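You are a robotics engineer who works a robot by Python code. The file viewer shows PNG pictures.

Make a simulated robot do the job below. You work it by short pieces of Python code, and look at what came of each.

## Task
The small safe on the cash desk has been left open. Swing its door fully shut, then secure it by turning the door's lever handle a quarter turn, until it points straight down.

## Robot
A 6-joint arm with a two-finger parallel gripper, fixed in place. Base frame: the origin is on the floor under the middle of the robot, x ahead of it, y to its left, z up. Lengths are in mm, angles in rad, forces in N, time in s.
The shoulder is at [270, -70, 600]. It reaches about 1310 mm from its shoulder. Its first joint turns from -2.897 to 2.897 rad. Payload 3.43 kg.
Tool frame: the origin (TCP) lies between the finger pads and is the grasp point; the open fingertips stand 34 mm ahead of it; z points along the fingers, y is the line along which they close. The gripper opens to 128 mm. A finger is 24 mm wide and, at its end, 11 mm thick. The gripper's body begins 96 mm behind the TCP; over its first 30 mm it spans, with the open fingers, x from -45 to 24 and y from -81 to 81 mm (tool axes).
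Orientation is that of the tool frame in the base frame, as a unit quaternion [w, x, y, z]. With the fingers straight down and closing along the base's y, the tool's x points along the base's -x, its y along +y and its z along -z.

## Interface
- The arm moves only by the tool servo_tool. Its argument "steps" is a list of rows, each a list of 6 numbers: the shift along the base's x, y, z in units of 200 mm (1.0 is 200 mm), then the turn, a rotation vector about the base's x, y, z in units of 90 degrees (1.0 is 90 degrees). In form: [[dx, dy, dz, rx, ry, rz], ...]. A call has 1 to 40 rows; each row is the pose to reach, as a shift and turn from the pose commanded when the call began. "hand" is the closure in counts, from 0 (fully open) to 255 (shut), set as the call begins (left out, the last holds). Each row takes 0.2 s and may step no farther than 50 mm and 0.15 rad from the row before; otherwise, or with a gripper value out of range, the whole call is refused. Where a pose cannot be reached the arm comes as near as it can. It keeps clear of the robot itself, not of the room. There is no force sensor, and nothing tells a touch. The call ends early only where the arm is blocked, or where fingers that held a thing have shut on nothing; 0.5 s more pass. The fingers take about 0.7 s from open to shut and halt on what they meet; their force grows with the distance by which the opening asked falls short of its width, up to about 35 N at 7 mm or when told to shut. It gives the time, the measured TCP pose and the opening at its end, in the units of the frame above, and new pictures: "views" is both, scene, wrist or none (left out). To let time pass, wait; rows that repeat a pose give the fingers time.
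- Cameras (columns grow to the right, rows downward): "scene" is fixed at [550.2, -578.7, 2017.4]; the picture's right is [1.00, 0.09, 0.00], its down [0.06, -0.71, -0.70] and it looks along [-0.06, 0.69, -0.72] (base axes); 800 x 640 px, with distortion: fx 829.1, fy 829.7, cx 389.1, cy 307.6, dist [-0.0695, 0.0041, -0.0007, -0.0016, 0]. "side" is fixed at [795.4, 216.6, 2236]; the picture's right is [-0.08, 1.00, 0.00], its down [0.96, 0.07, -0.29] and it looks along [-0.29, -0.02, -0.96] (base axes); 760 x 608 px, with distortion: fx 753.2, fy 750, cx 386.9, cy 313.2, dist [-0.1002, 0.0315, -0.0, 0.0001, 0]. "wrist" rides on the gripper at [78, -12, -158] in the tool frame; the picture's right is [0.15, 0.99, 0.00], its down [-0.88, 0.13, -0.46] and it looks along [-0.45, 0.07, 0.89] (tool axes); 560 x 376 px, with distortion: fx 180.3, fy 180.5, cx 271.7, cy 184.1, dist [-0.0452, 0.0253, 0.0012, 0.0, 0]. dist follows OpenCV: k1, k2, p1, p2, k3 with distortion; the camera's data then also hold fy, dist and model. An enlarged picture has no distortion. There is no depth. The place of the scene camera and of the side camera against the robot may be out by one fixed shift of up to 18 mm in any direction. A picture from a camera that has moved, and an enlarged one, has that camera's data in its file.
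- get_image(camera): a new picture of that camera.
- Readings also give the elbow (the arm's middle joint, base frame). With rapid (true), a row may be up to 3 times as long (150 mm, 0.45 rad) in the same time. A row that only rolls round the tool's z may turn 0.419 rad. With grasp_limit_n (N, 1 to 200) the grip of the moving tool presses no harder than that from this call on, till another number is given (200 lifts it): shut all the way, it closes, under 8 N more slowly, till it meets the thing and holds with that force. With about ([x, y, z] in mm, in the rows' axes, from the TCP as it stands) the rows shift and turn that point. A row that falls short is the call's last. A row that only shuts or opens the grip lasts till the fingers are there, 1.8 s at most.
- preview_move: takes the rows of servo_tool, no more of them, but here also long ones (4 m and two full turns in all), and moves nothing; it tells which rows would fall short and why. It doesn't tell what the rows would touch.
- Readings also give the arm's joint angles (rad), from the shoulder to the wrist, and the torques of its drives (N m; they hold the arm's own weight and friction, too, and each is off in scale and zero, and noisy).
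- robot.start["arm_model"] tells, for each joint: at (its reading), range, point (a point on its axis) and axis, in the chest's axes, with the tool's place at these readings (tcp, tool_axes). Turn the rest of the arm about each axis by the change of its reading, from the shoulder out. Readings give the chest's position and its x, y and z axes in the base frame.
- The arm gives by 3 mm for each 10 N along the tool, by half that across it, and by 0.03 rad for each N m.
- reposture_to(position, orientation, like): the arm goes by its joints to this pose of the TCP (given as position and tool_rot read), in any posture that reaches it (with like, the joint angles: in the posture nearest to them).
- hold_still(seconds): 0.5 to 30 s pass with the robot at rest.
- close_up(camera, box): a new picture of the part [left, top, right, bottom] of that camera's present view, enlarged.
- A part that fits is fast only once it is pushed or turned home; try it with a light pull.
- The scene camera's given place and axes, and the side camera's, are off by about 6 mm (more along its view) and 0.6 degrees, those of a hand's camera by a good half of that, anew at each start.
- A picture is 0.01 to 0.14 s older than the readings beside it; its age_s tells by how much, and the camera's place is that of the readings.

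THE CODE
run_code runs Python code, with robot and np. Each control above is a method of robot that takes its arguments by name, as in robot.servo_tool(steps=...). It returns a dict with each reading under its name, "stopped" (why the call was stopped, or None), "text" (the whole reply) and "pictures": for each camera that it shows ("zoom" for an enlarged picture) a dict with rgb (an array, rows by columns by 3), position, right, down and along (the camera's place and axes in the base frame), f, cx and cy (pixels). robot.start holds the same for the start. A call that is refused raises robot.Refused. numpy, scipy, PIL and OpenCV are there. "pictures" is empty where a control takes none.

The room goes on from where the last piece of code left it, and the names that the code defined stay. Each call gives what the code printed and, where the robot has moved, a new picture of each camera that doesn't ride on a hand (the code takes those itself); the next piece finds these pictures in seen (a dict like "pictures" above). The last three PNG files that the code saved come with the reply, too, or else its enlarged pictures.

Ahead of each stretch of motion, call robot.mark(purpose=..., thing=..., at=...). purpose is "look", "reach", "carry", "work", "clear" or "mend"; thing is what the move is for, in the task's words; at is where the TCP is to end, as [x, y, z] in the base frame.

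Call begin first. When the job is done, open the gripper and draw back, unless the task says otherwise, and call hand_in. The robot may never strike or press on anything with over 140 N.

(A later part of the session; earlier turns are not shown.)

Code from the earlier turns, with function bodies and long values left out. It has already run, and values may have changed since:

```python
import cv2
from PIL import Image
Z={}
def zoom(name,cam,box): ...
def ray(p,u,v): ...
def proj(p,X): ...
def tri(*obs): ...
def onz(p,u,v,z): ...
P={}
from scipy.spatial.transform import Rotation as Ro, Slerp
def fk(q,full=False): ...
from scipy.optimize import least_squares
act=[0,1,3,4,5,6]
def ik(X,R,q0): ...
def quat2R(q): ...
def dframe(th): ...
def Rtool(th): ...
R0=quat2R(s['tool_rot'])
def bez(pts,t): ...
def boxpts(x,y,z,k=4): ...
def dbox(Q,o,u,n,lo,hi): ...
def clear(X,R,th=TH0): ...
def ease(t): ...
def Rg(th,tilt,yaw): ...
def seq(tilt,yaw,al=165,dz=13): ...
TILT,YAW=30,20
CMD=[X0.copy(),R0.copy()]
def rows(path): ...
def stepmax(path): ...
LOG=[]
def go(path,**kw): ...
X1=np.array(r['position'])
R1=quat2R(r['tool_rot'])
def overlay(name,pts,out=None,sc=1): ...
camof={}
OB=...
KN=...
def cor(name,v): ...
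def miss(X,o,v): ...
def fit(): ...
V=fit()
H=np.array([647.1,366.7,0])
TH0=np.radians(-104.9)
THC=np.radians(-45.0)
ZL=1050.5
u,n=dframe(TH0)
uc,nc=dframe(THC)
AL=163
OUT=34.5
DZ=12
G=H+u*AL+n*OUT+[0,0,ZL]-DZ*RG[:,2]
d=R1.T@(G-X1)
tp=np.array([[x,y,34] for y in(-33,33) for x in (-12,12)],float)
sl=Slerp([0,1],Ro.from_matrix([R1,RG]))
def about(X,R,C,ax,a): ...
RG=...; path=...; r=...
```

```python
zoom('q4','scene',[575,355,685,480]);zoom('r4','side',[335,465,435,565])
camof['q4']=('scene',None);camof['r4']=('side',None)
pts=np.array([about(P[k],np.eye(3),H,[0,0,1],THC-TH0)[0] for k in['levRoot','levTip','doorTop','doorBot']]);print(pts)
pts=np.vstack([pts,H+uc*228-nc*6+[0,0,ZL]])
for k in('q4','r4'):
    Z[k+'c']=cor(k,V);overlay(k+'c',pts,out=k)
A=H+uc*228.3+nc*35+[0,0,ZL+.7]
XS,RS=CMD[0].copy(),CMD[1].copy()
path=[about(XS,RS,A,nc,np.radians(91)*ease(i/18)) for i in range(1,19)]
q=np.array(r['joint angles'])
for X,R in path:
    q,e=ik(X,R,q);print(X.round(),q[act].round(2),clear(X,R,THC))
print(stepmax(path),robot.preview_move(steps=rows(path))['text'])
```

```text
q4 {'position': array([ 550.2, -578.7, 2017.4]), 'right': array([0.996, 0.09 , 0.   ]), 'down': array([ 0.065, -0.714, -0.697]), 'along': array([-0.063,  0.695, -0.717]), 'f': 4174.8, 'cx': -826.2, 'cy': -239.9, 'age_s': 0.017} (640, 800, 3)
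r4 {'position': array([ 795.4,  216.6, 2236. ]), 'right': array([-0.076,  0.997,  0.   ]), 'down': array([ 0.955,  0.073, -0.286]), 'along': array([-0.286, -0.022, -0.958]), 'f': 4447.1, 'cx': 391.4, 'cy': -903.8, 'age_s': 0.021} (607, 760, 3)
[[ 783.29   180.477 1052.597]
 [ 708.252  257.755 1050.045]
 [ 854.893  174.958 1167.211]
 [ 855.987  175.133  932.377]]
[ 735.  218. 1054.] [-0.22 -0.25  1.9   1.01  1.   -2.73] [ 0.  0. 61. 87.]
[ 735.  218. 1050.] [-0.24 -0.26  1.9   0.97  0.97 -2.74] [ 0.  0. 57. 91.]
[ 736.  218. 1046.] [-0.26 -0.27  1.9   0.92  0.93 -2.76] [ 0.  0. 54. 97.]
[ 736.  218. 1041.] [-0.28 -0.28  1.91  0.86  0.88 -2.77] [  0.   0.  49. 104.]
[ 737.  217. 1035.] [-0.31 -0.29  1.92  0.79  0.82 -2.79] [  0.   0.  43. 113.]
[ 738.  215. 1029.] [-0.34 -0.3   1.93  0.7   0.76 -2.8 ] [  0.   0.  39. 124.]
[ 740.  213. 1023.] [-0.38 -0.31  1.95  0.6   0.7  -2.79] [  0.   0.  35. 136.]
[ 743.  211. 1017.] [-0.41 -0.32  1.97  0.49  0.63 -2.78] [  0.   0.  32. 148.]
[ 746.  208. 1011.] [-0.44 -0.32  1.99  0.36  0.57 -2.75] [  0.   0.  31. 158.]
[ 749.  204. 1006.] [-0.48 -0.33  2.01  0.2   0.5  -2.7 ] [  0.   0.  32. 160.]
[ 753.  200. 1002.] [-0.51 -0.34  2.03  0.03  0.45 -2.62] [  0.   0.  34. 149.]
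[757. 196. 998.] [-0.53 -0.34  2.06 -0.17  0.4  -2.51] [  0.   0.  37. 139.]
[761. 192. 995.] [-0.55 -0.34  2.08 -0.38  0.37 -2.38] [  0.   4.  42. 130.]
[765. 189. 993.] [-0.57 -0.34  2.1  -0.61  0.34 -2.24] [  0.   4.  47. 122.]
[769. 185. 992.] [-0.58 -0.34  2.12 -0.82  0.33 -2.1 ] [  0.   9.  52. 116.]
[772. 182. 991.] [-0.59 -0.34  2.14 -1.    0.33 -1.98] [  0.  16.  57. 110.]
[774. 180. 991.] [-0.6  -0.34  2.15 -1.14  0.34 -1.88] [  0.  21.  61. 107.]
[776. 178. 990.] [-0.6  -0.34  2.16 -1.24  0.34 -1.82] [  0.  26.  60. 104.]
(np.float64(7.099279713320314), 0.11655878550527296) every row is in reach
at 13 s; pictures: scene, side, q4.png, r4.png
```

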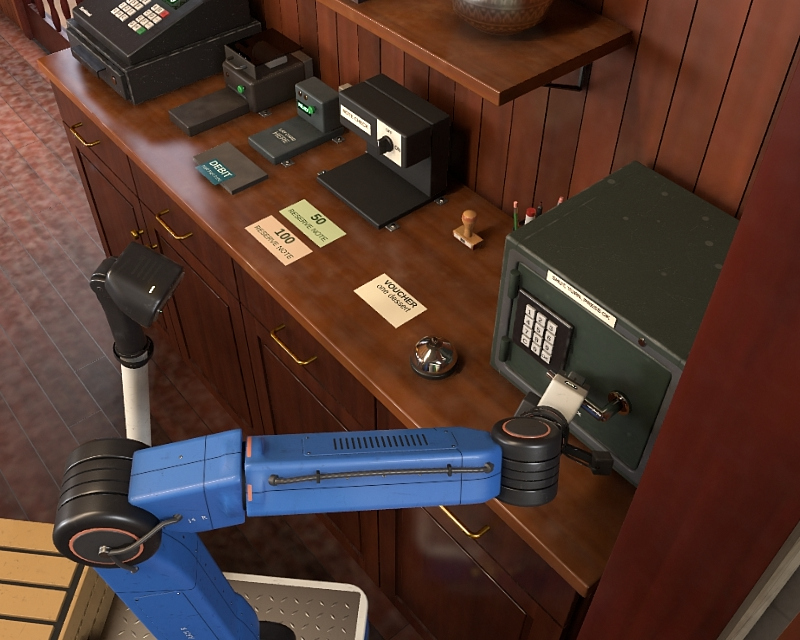

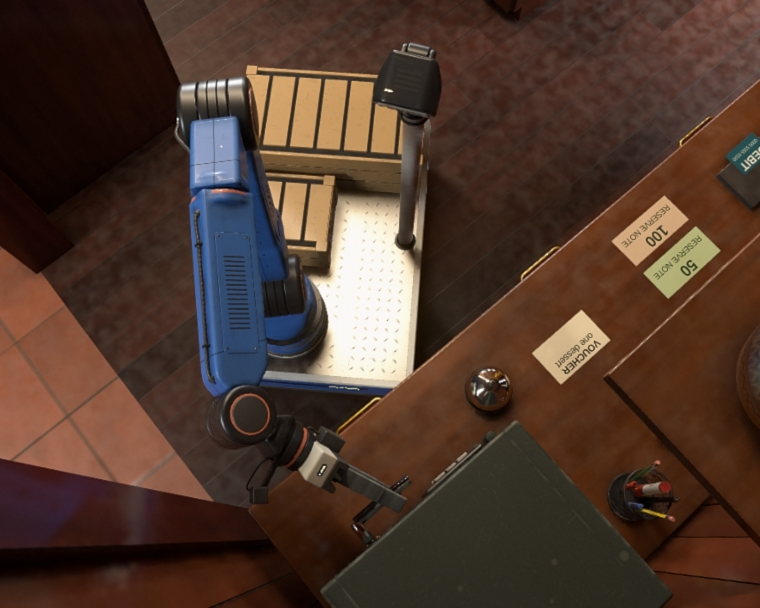

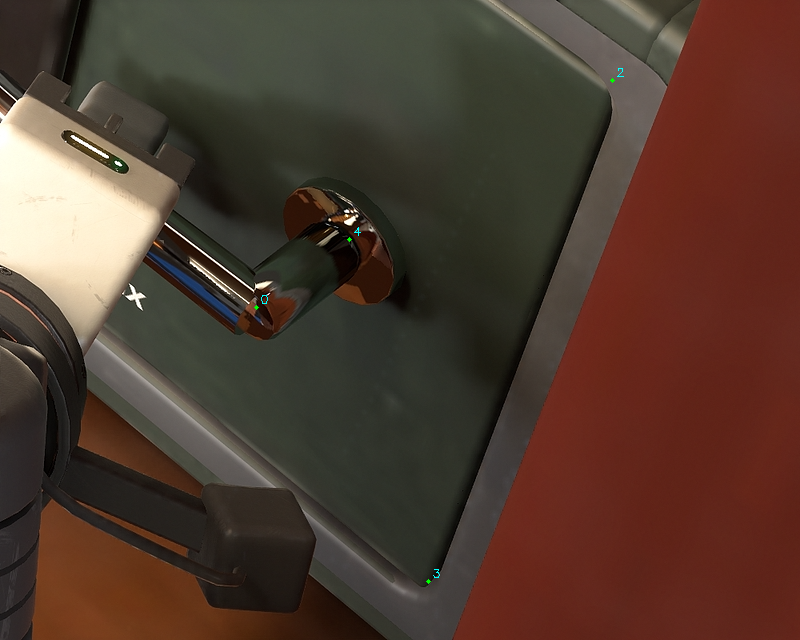

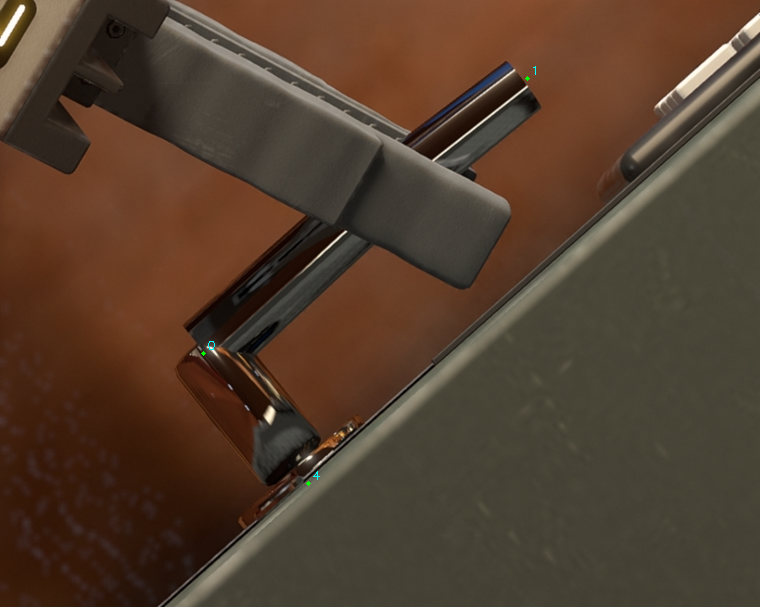

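```python
robot.mark(purpose='work',thing="the safe door's lever handle",at=path[-1][0].tolist())
r=go(path,views='wrist')
zoom('q5','scene',[540,320,700,490]);zoom('r5','side',[320,455,440,575]);zoom('t5','wrist',[190,70,370,220])
Image.fromarray(np.vstack([np.hstack([Z['t3']['rgb'],Z['t5']['rgb']]),cv2.resize(r['pictures']['wrist']['rgb'],None,fx=2,fy=2)])).save('t5.png')
```

```text
clock: 16.6
position: [772.0, 178.4, 991.4]
tool_rot: [-0.077, 0.812, 0.109, 0.568]
grip_width: 16.5
joint angles: [-0.599, -0.347, 0.0, 2.164, -1.211, 0.332, -1.831]
joint torques: [5.14, 3.42, -0.07, -11.9, -0.45, 1.98, -1.26]
elbow: [144.7, -155.5, 1152.5]
joints allow a turn about the tool's z of: [4.887, -1.222]
chest position: [270.4, -0.8, 599.3]
chest axes: [[1.0, 0.0, -0.0006], [0.0, 1.0, 0.0004], [0.0006, -0.0004, 1.0]]
stopped None err [-3.729  0.452  1.018] [0.021 0.006 0.006]
q5 {'position': array([ 550.2, -578.7, 2017.4]), 'right': array([0.996, 0.09 , 0.   ]), 'down': array([ 0.065, -0.714, -0.697]), 'along': array([-0.063,  0.695, -0.717]), 'f': 3071.9, 'cx': -465.8, 'cy': -46.1, 'age_s': 0.024} (640, 800, 3)
r5 {'position': array([ 795.4,  216.6, 2236. ]), 'right': array([-0.076,  0.997,  0.   ]), 'down': array([ 0.955,  0.073, -0.286]), 'along': array([-0.286, -0.022, -0.958]), 'f': 3704.4, 'cx': 414.4, 'cy': -703.0, 'age_s': 0.028} (607, 760, 3)
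t5 {'position': array([ 650.3,  157.4, 1118.9]), 'right': array([ 0.309, -0.941,  0.138]), 'down': array([-0.669, -0.318, -0.671]), 'along': array([ 0.675,  0.116, -0.728]), 'f': 442.9, 'cx': 259.0, 'cy': 286.3, 'age_s': 0.046} (375, 560, 3)
at 17 s; pictures: scene, side, q5.png, r5.png, t5.png
```

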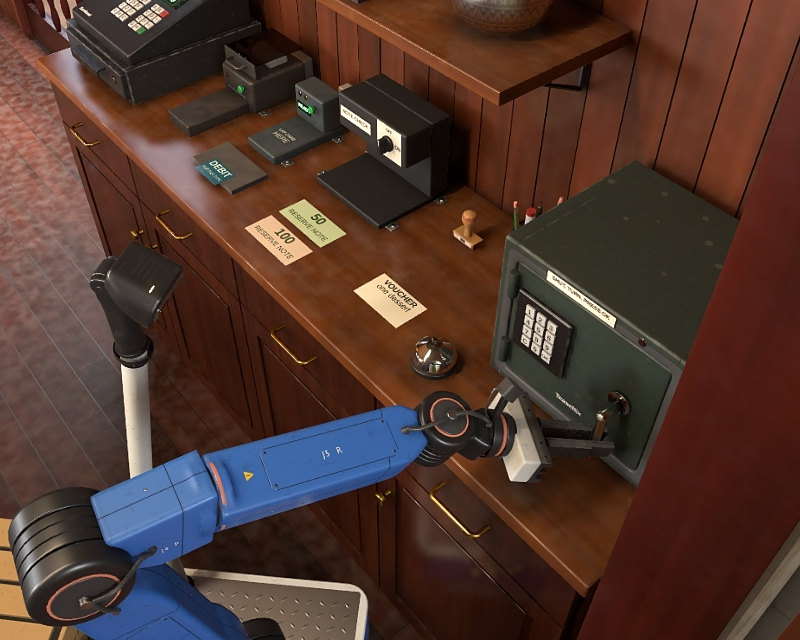

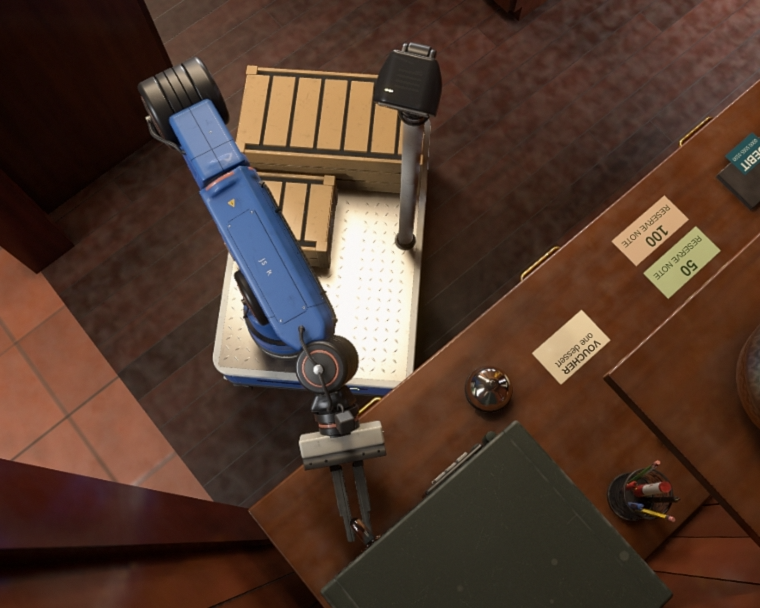

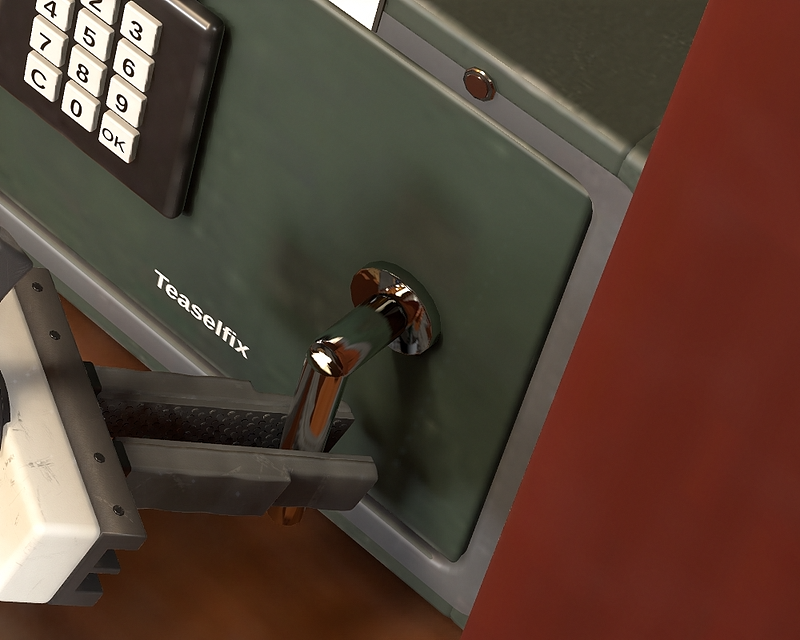

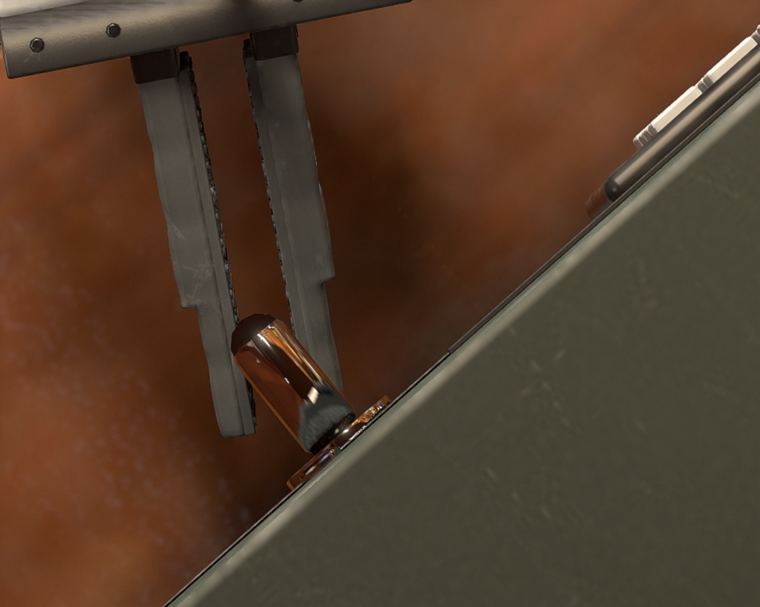

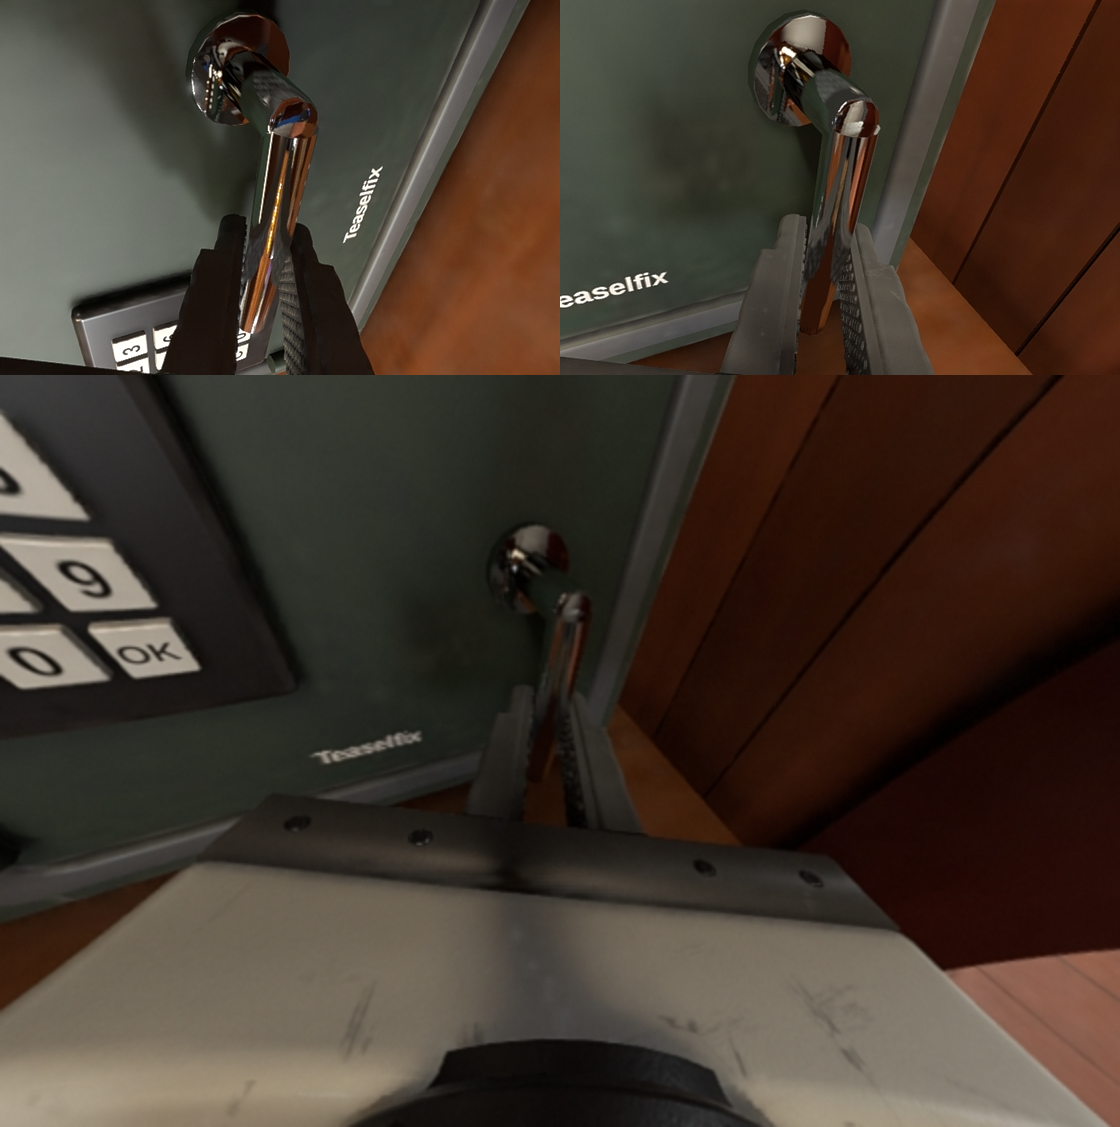

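```python
zoom('q6','scene',[575,385,640,470]);camof['q6']=('scene',None);camof['t5']=('wrist',quat2R(r['tool_rot']));camof['q5']=('scene',None);camof['r5']=('side',None)
pts=np.array([H+uc*(228-107.5*np.cos(a))+nc*33+[0,0,ZL+.5-107.5*np.sin(a)] for a in np.radians([80,85,90,95])]+[H+uc*228+nc*35.4+[0,0,ZL+.5]])
for k,sc in(('q6',1),('t5',2)):
    Z[k+'c']=cor(k,V);overlay(k+'c',pts,out=k,sc=sc)
T,e=tri((cor('q5',V),286,516),(cor('t5',V),253,329));print(T,e,(T-H)@uc,(T-H)@nc)
print(np.degrees(Ro.from_matrix(quat2R(r['tool_rot'])@quat2R(LOG[-2]['tool_rot']).T).as_rotvec()@nc))
```

```text
q6 {'position': array([ 550.2, -578.7, 2017.4]), 'right': array([0.996, 0.09 , 0.   ]), 'down': array([ 0.065, -0.714, -0.697]), 'along': array([-0.063,  0.695, -0.717]), 'f': 6146.9, 'cx': -1233.2, 'cy': -576.4, 'age_s': 0.024} (640, 800, 3)
[783.233 179.51  943.362] [1.9, 1.9] 228.62362699460283 36.102334536419036
90.40989413456047
at 17 s; pictures: q6.png, t5.png
```

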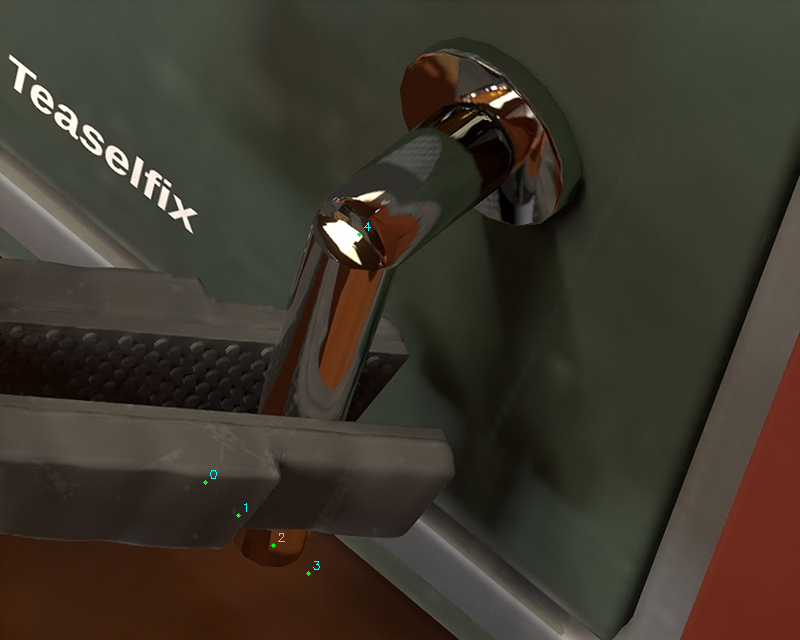

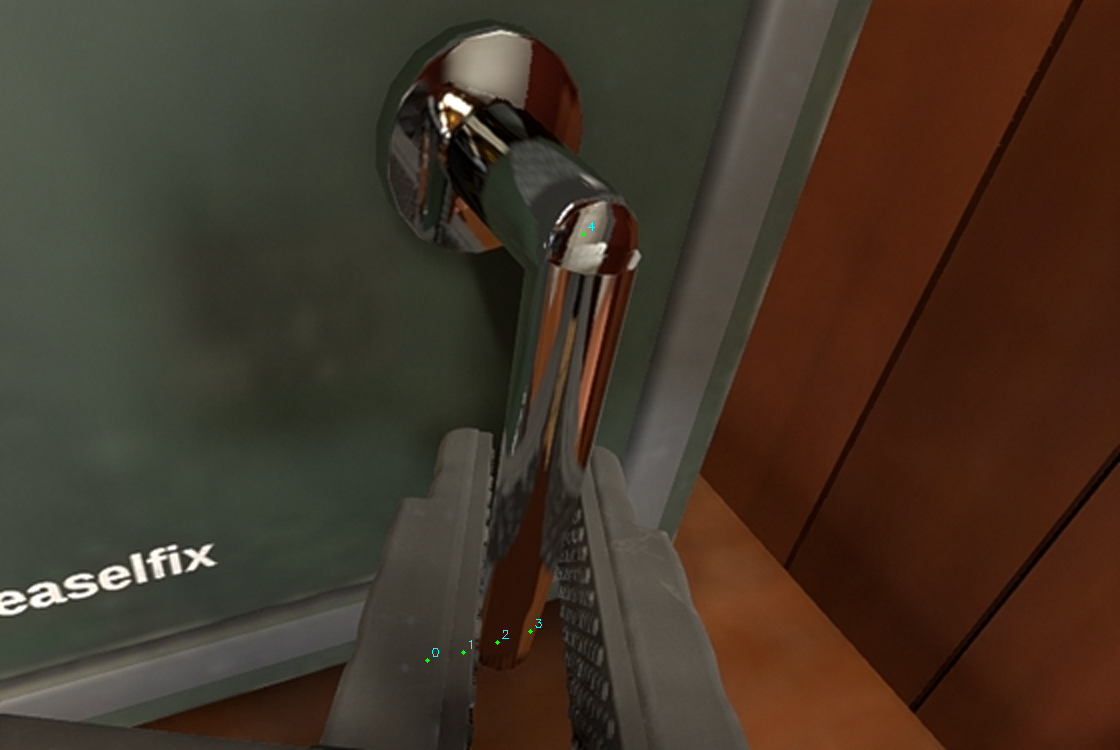

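```python
XE,RE=CMD[0].copy(),CMD[1].copy()
path=[(XE-d*RE[:,2],RE) for d in (16,40,68,96,118,130)]
print(robot.preview_move(steps=rows(path))['text'],[clear(*p,THC) for p in path])
robot.mark(purpose='clear',thing="the safe door's lever handle",at=path[-1][0].tolist())
r=go([(XE,RE)],hand=194)
if r['grip_width']>25:
    r=go(path,hand=0,views='wrist')
zoom('q7','scene',[575,355,685,480]);zoom('r7','side',[335,465,435,565]);camof['q7']=('scene',None);camof['r7']=('side',None)
for k in('q7','r7'):
    Z[k+'c']=cor(k,V);overlay(k+'c',pts,out=k)
Image.fromarray(cv2.resize(r['pictures']['wrist']['rgb'],None,fx=2,fy=2)).save('w7.png')
```

```text
every row is in reach [array([  0.,  26.,  66., 112.]), array([  8.,  25.,  74., 123.]), array([ 31.,  25.,  84., 137.]), array([ 54.,  26.,  93., 150.]), array([ 71.,  28., 101., 160.]), array([ 81.,  35., 105., 166.])]
clock: 17.6
position: [774.3, 178.0, 988.5]
tool_rot: [-0.066, 0.812, 0.115, 0.568]
grip_width: 30.7
joint angles: [-0.6, -0.342, 0.0, 2.162, -1.225, 0.344, -1.838]
joint torques: [-0.01, -3.56, -0.27, -17.14, -0.6, -0.26, 0.02]
elbow: [145.8, -154.9, 1156.2]
joints allow a turn about the tool's z of: [4.887, -1.222]
chest position: [270.8, -1.0, 599.2]
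chest axes: [[1.0, -0.0001, -0.0012], [0.0001, 1.0, 0.0006], [0.0012, -0.0006, 1.0]]
stopped None err [-1.429  0.052 -1.882] [-0.004  0.003  0.003]
clock: 19.3
position: [657.3, 146.3, 1034.4]
tool_rot: [-0.062, 0.811, 0.115, 0.57]
grip_width: 127.9
joint angles: [-0.789, -0.56, 0.0, 2.199, -1.038, 0.595, -2.021]
joint torques: [0.56, 7.81, 0.28, -16.89, -0.73, -0.59, 0.0]
elbow: [86.5, -257.8, 1111.8]
joints allow a turn about the tool's z of: [5.061, -0.873]
chest position: [270.6, -1.1, 599.2]
chest axes: [[1.0, 0.0, -0.001], [0.0, 1.0, 0.001], [0.001, -0.001, 1.0]]
stopped None err [-0.209 -0.92  -0.477] [-0.01  -0.003 -0.001]
q7 {'position': array([ 550.2, -578.7, 2017.4]), 'right': array([0.996, 0.09 , 0.   ]), 'down': array([ 0.065, -0.714, -0.697]), 'along': array([-0.063,  0.695, -0.717]), 'f': 4174.8, 'cx': -826.2, 'cy': -239.9, 'age_s': 0.017} (640, 800, 3)
r7 {'position': array([ 795.4,  216.6, 2236. ]), 'right': array([-0.076,  0.997,  0.   ]), 'down': array([ 0.955,  0.073, -0.286]), 'along': array([-0.286, -0.022, -0.958]), 'f': 4447.1, 'cx': 391.4, 'cy': -903.8, 'age_s': 0.021} (607, 760, 3)
at 19 s; pictures: scene, side, q7.png, r7.png, w7.png
```

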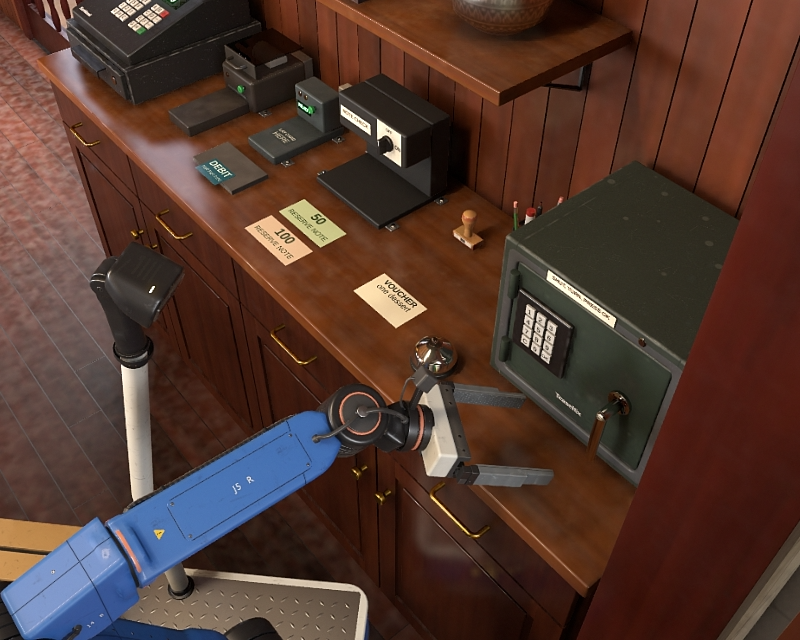

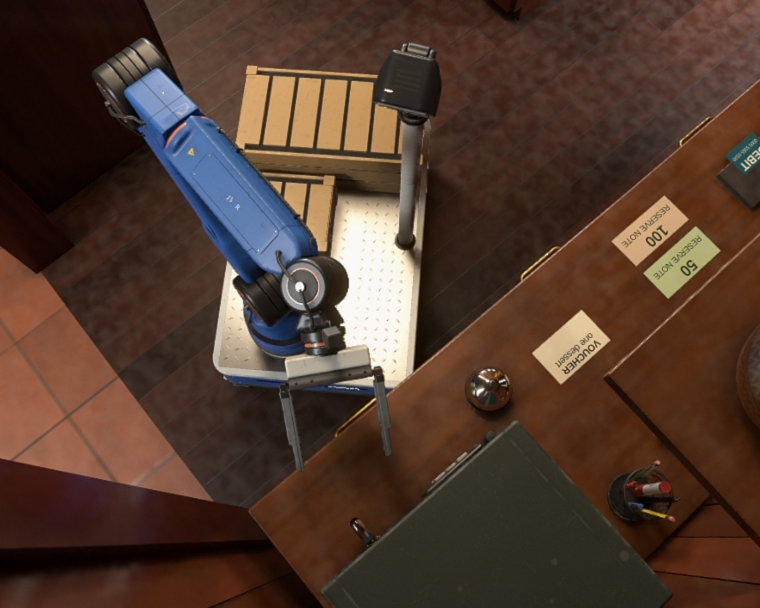

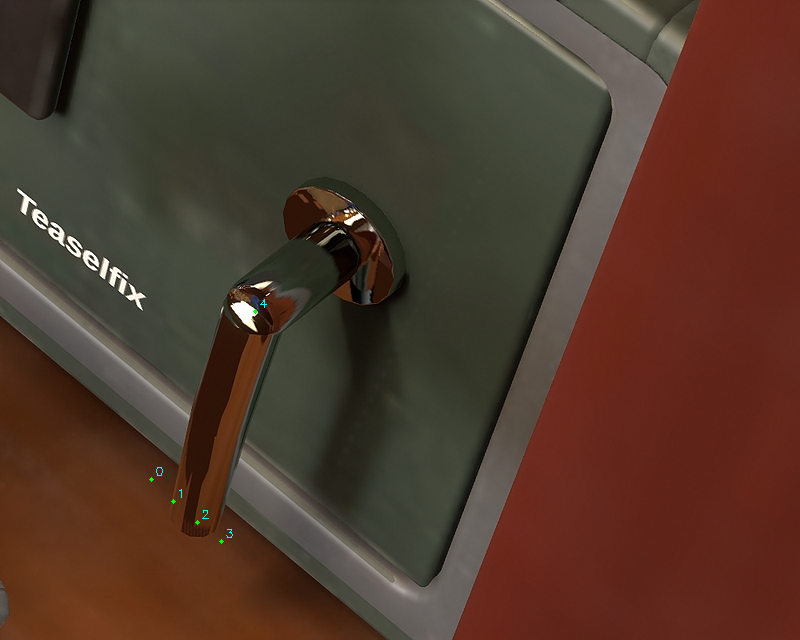

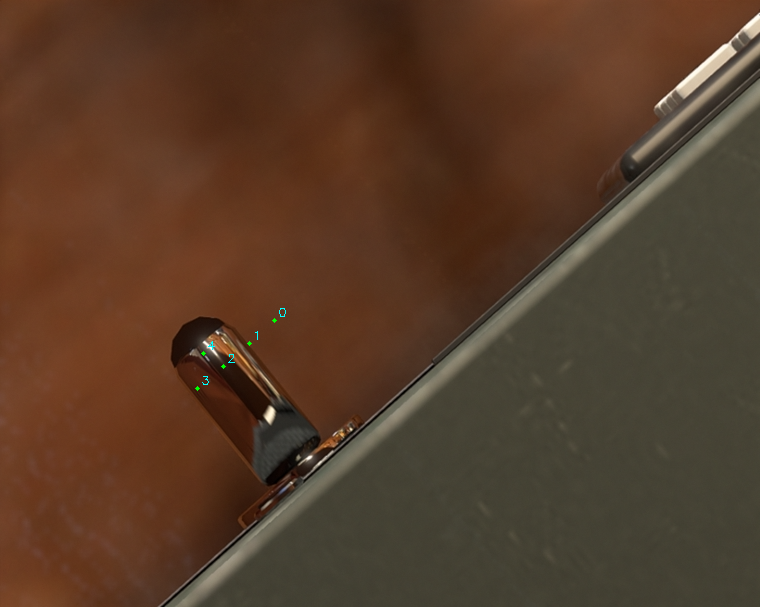

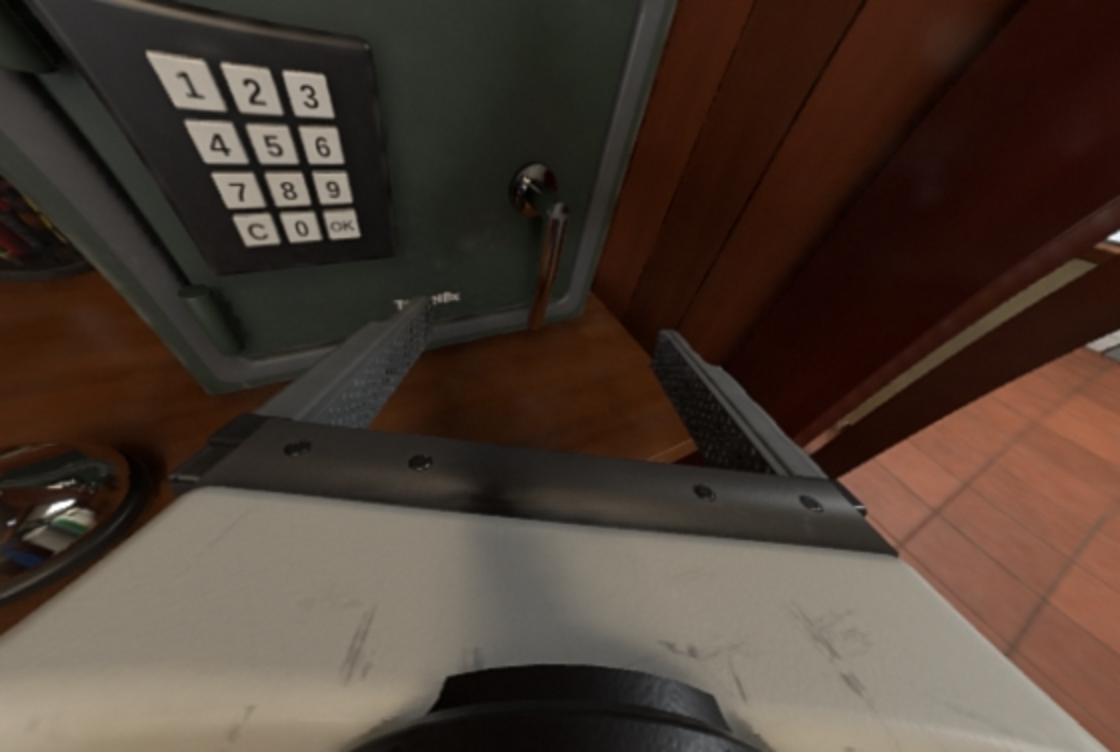

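Request:
hand_in()

```text
Handed in.
```

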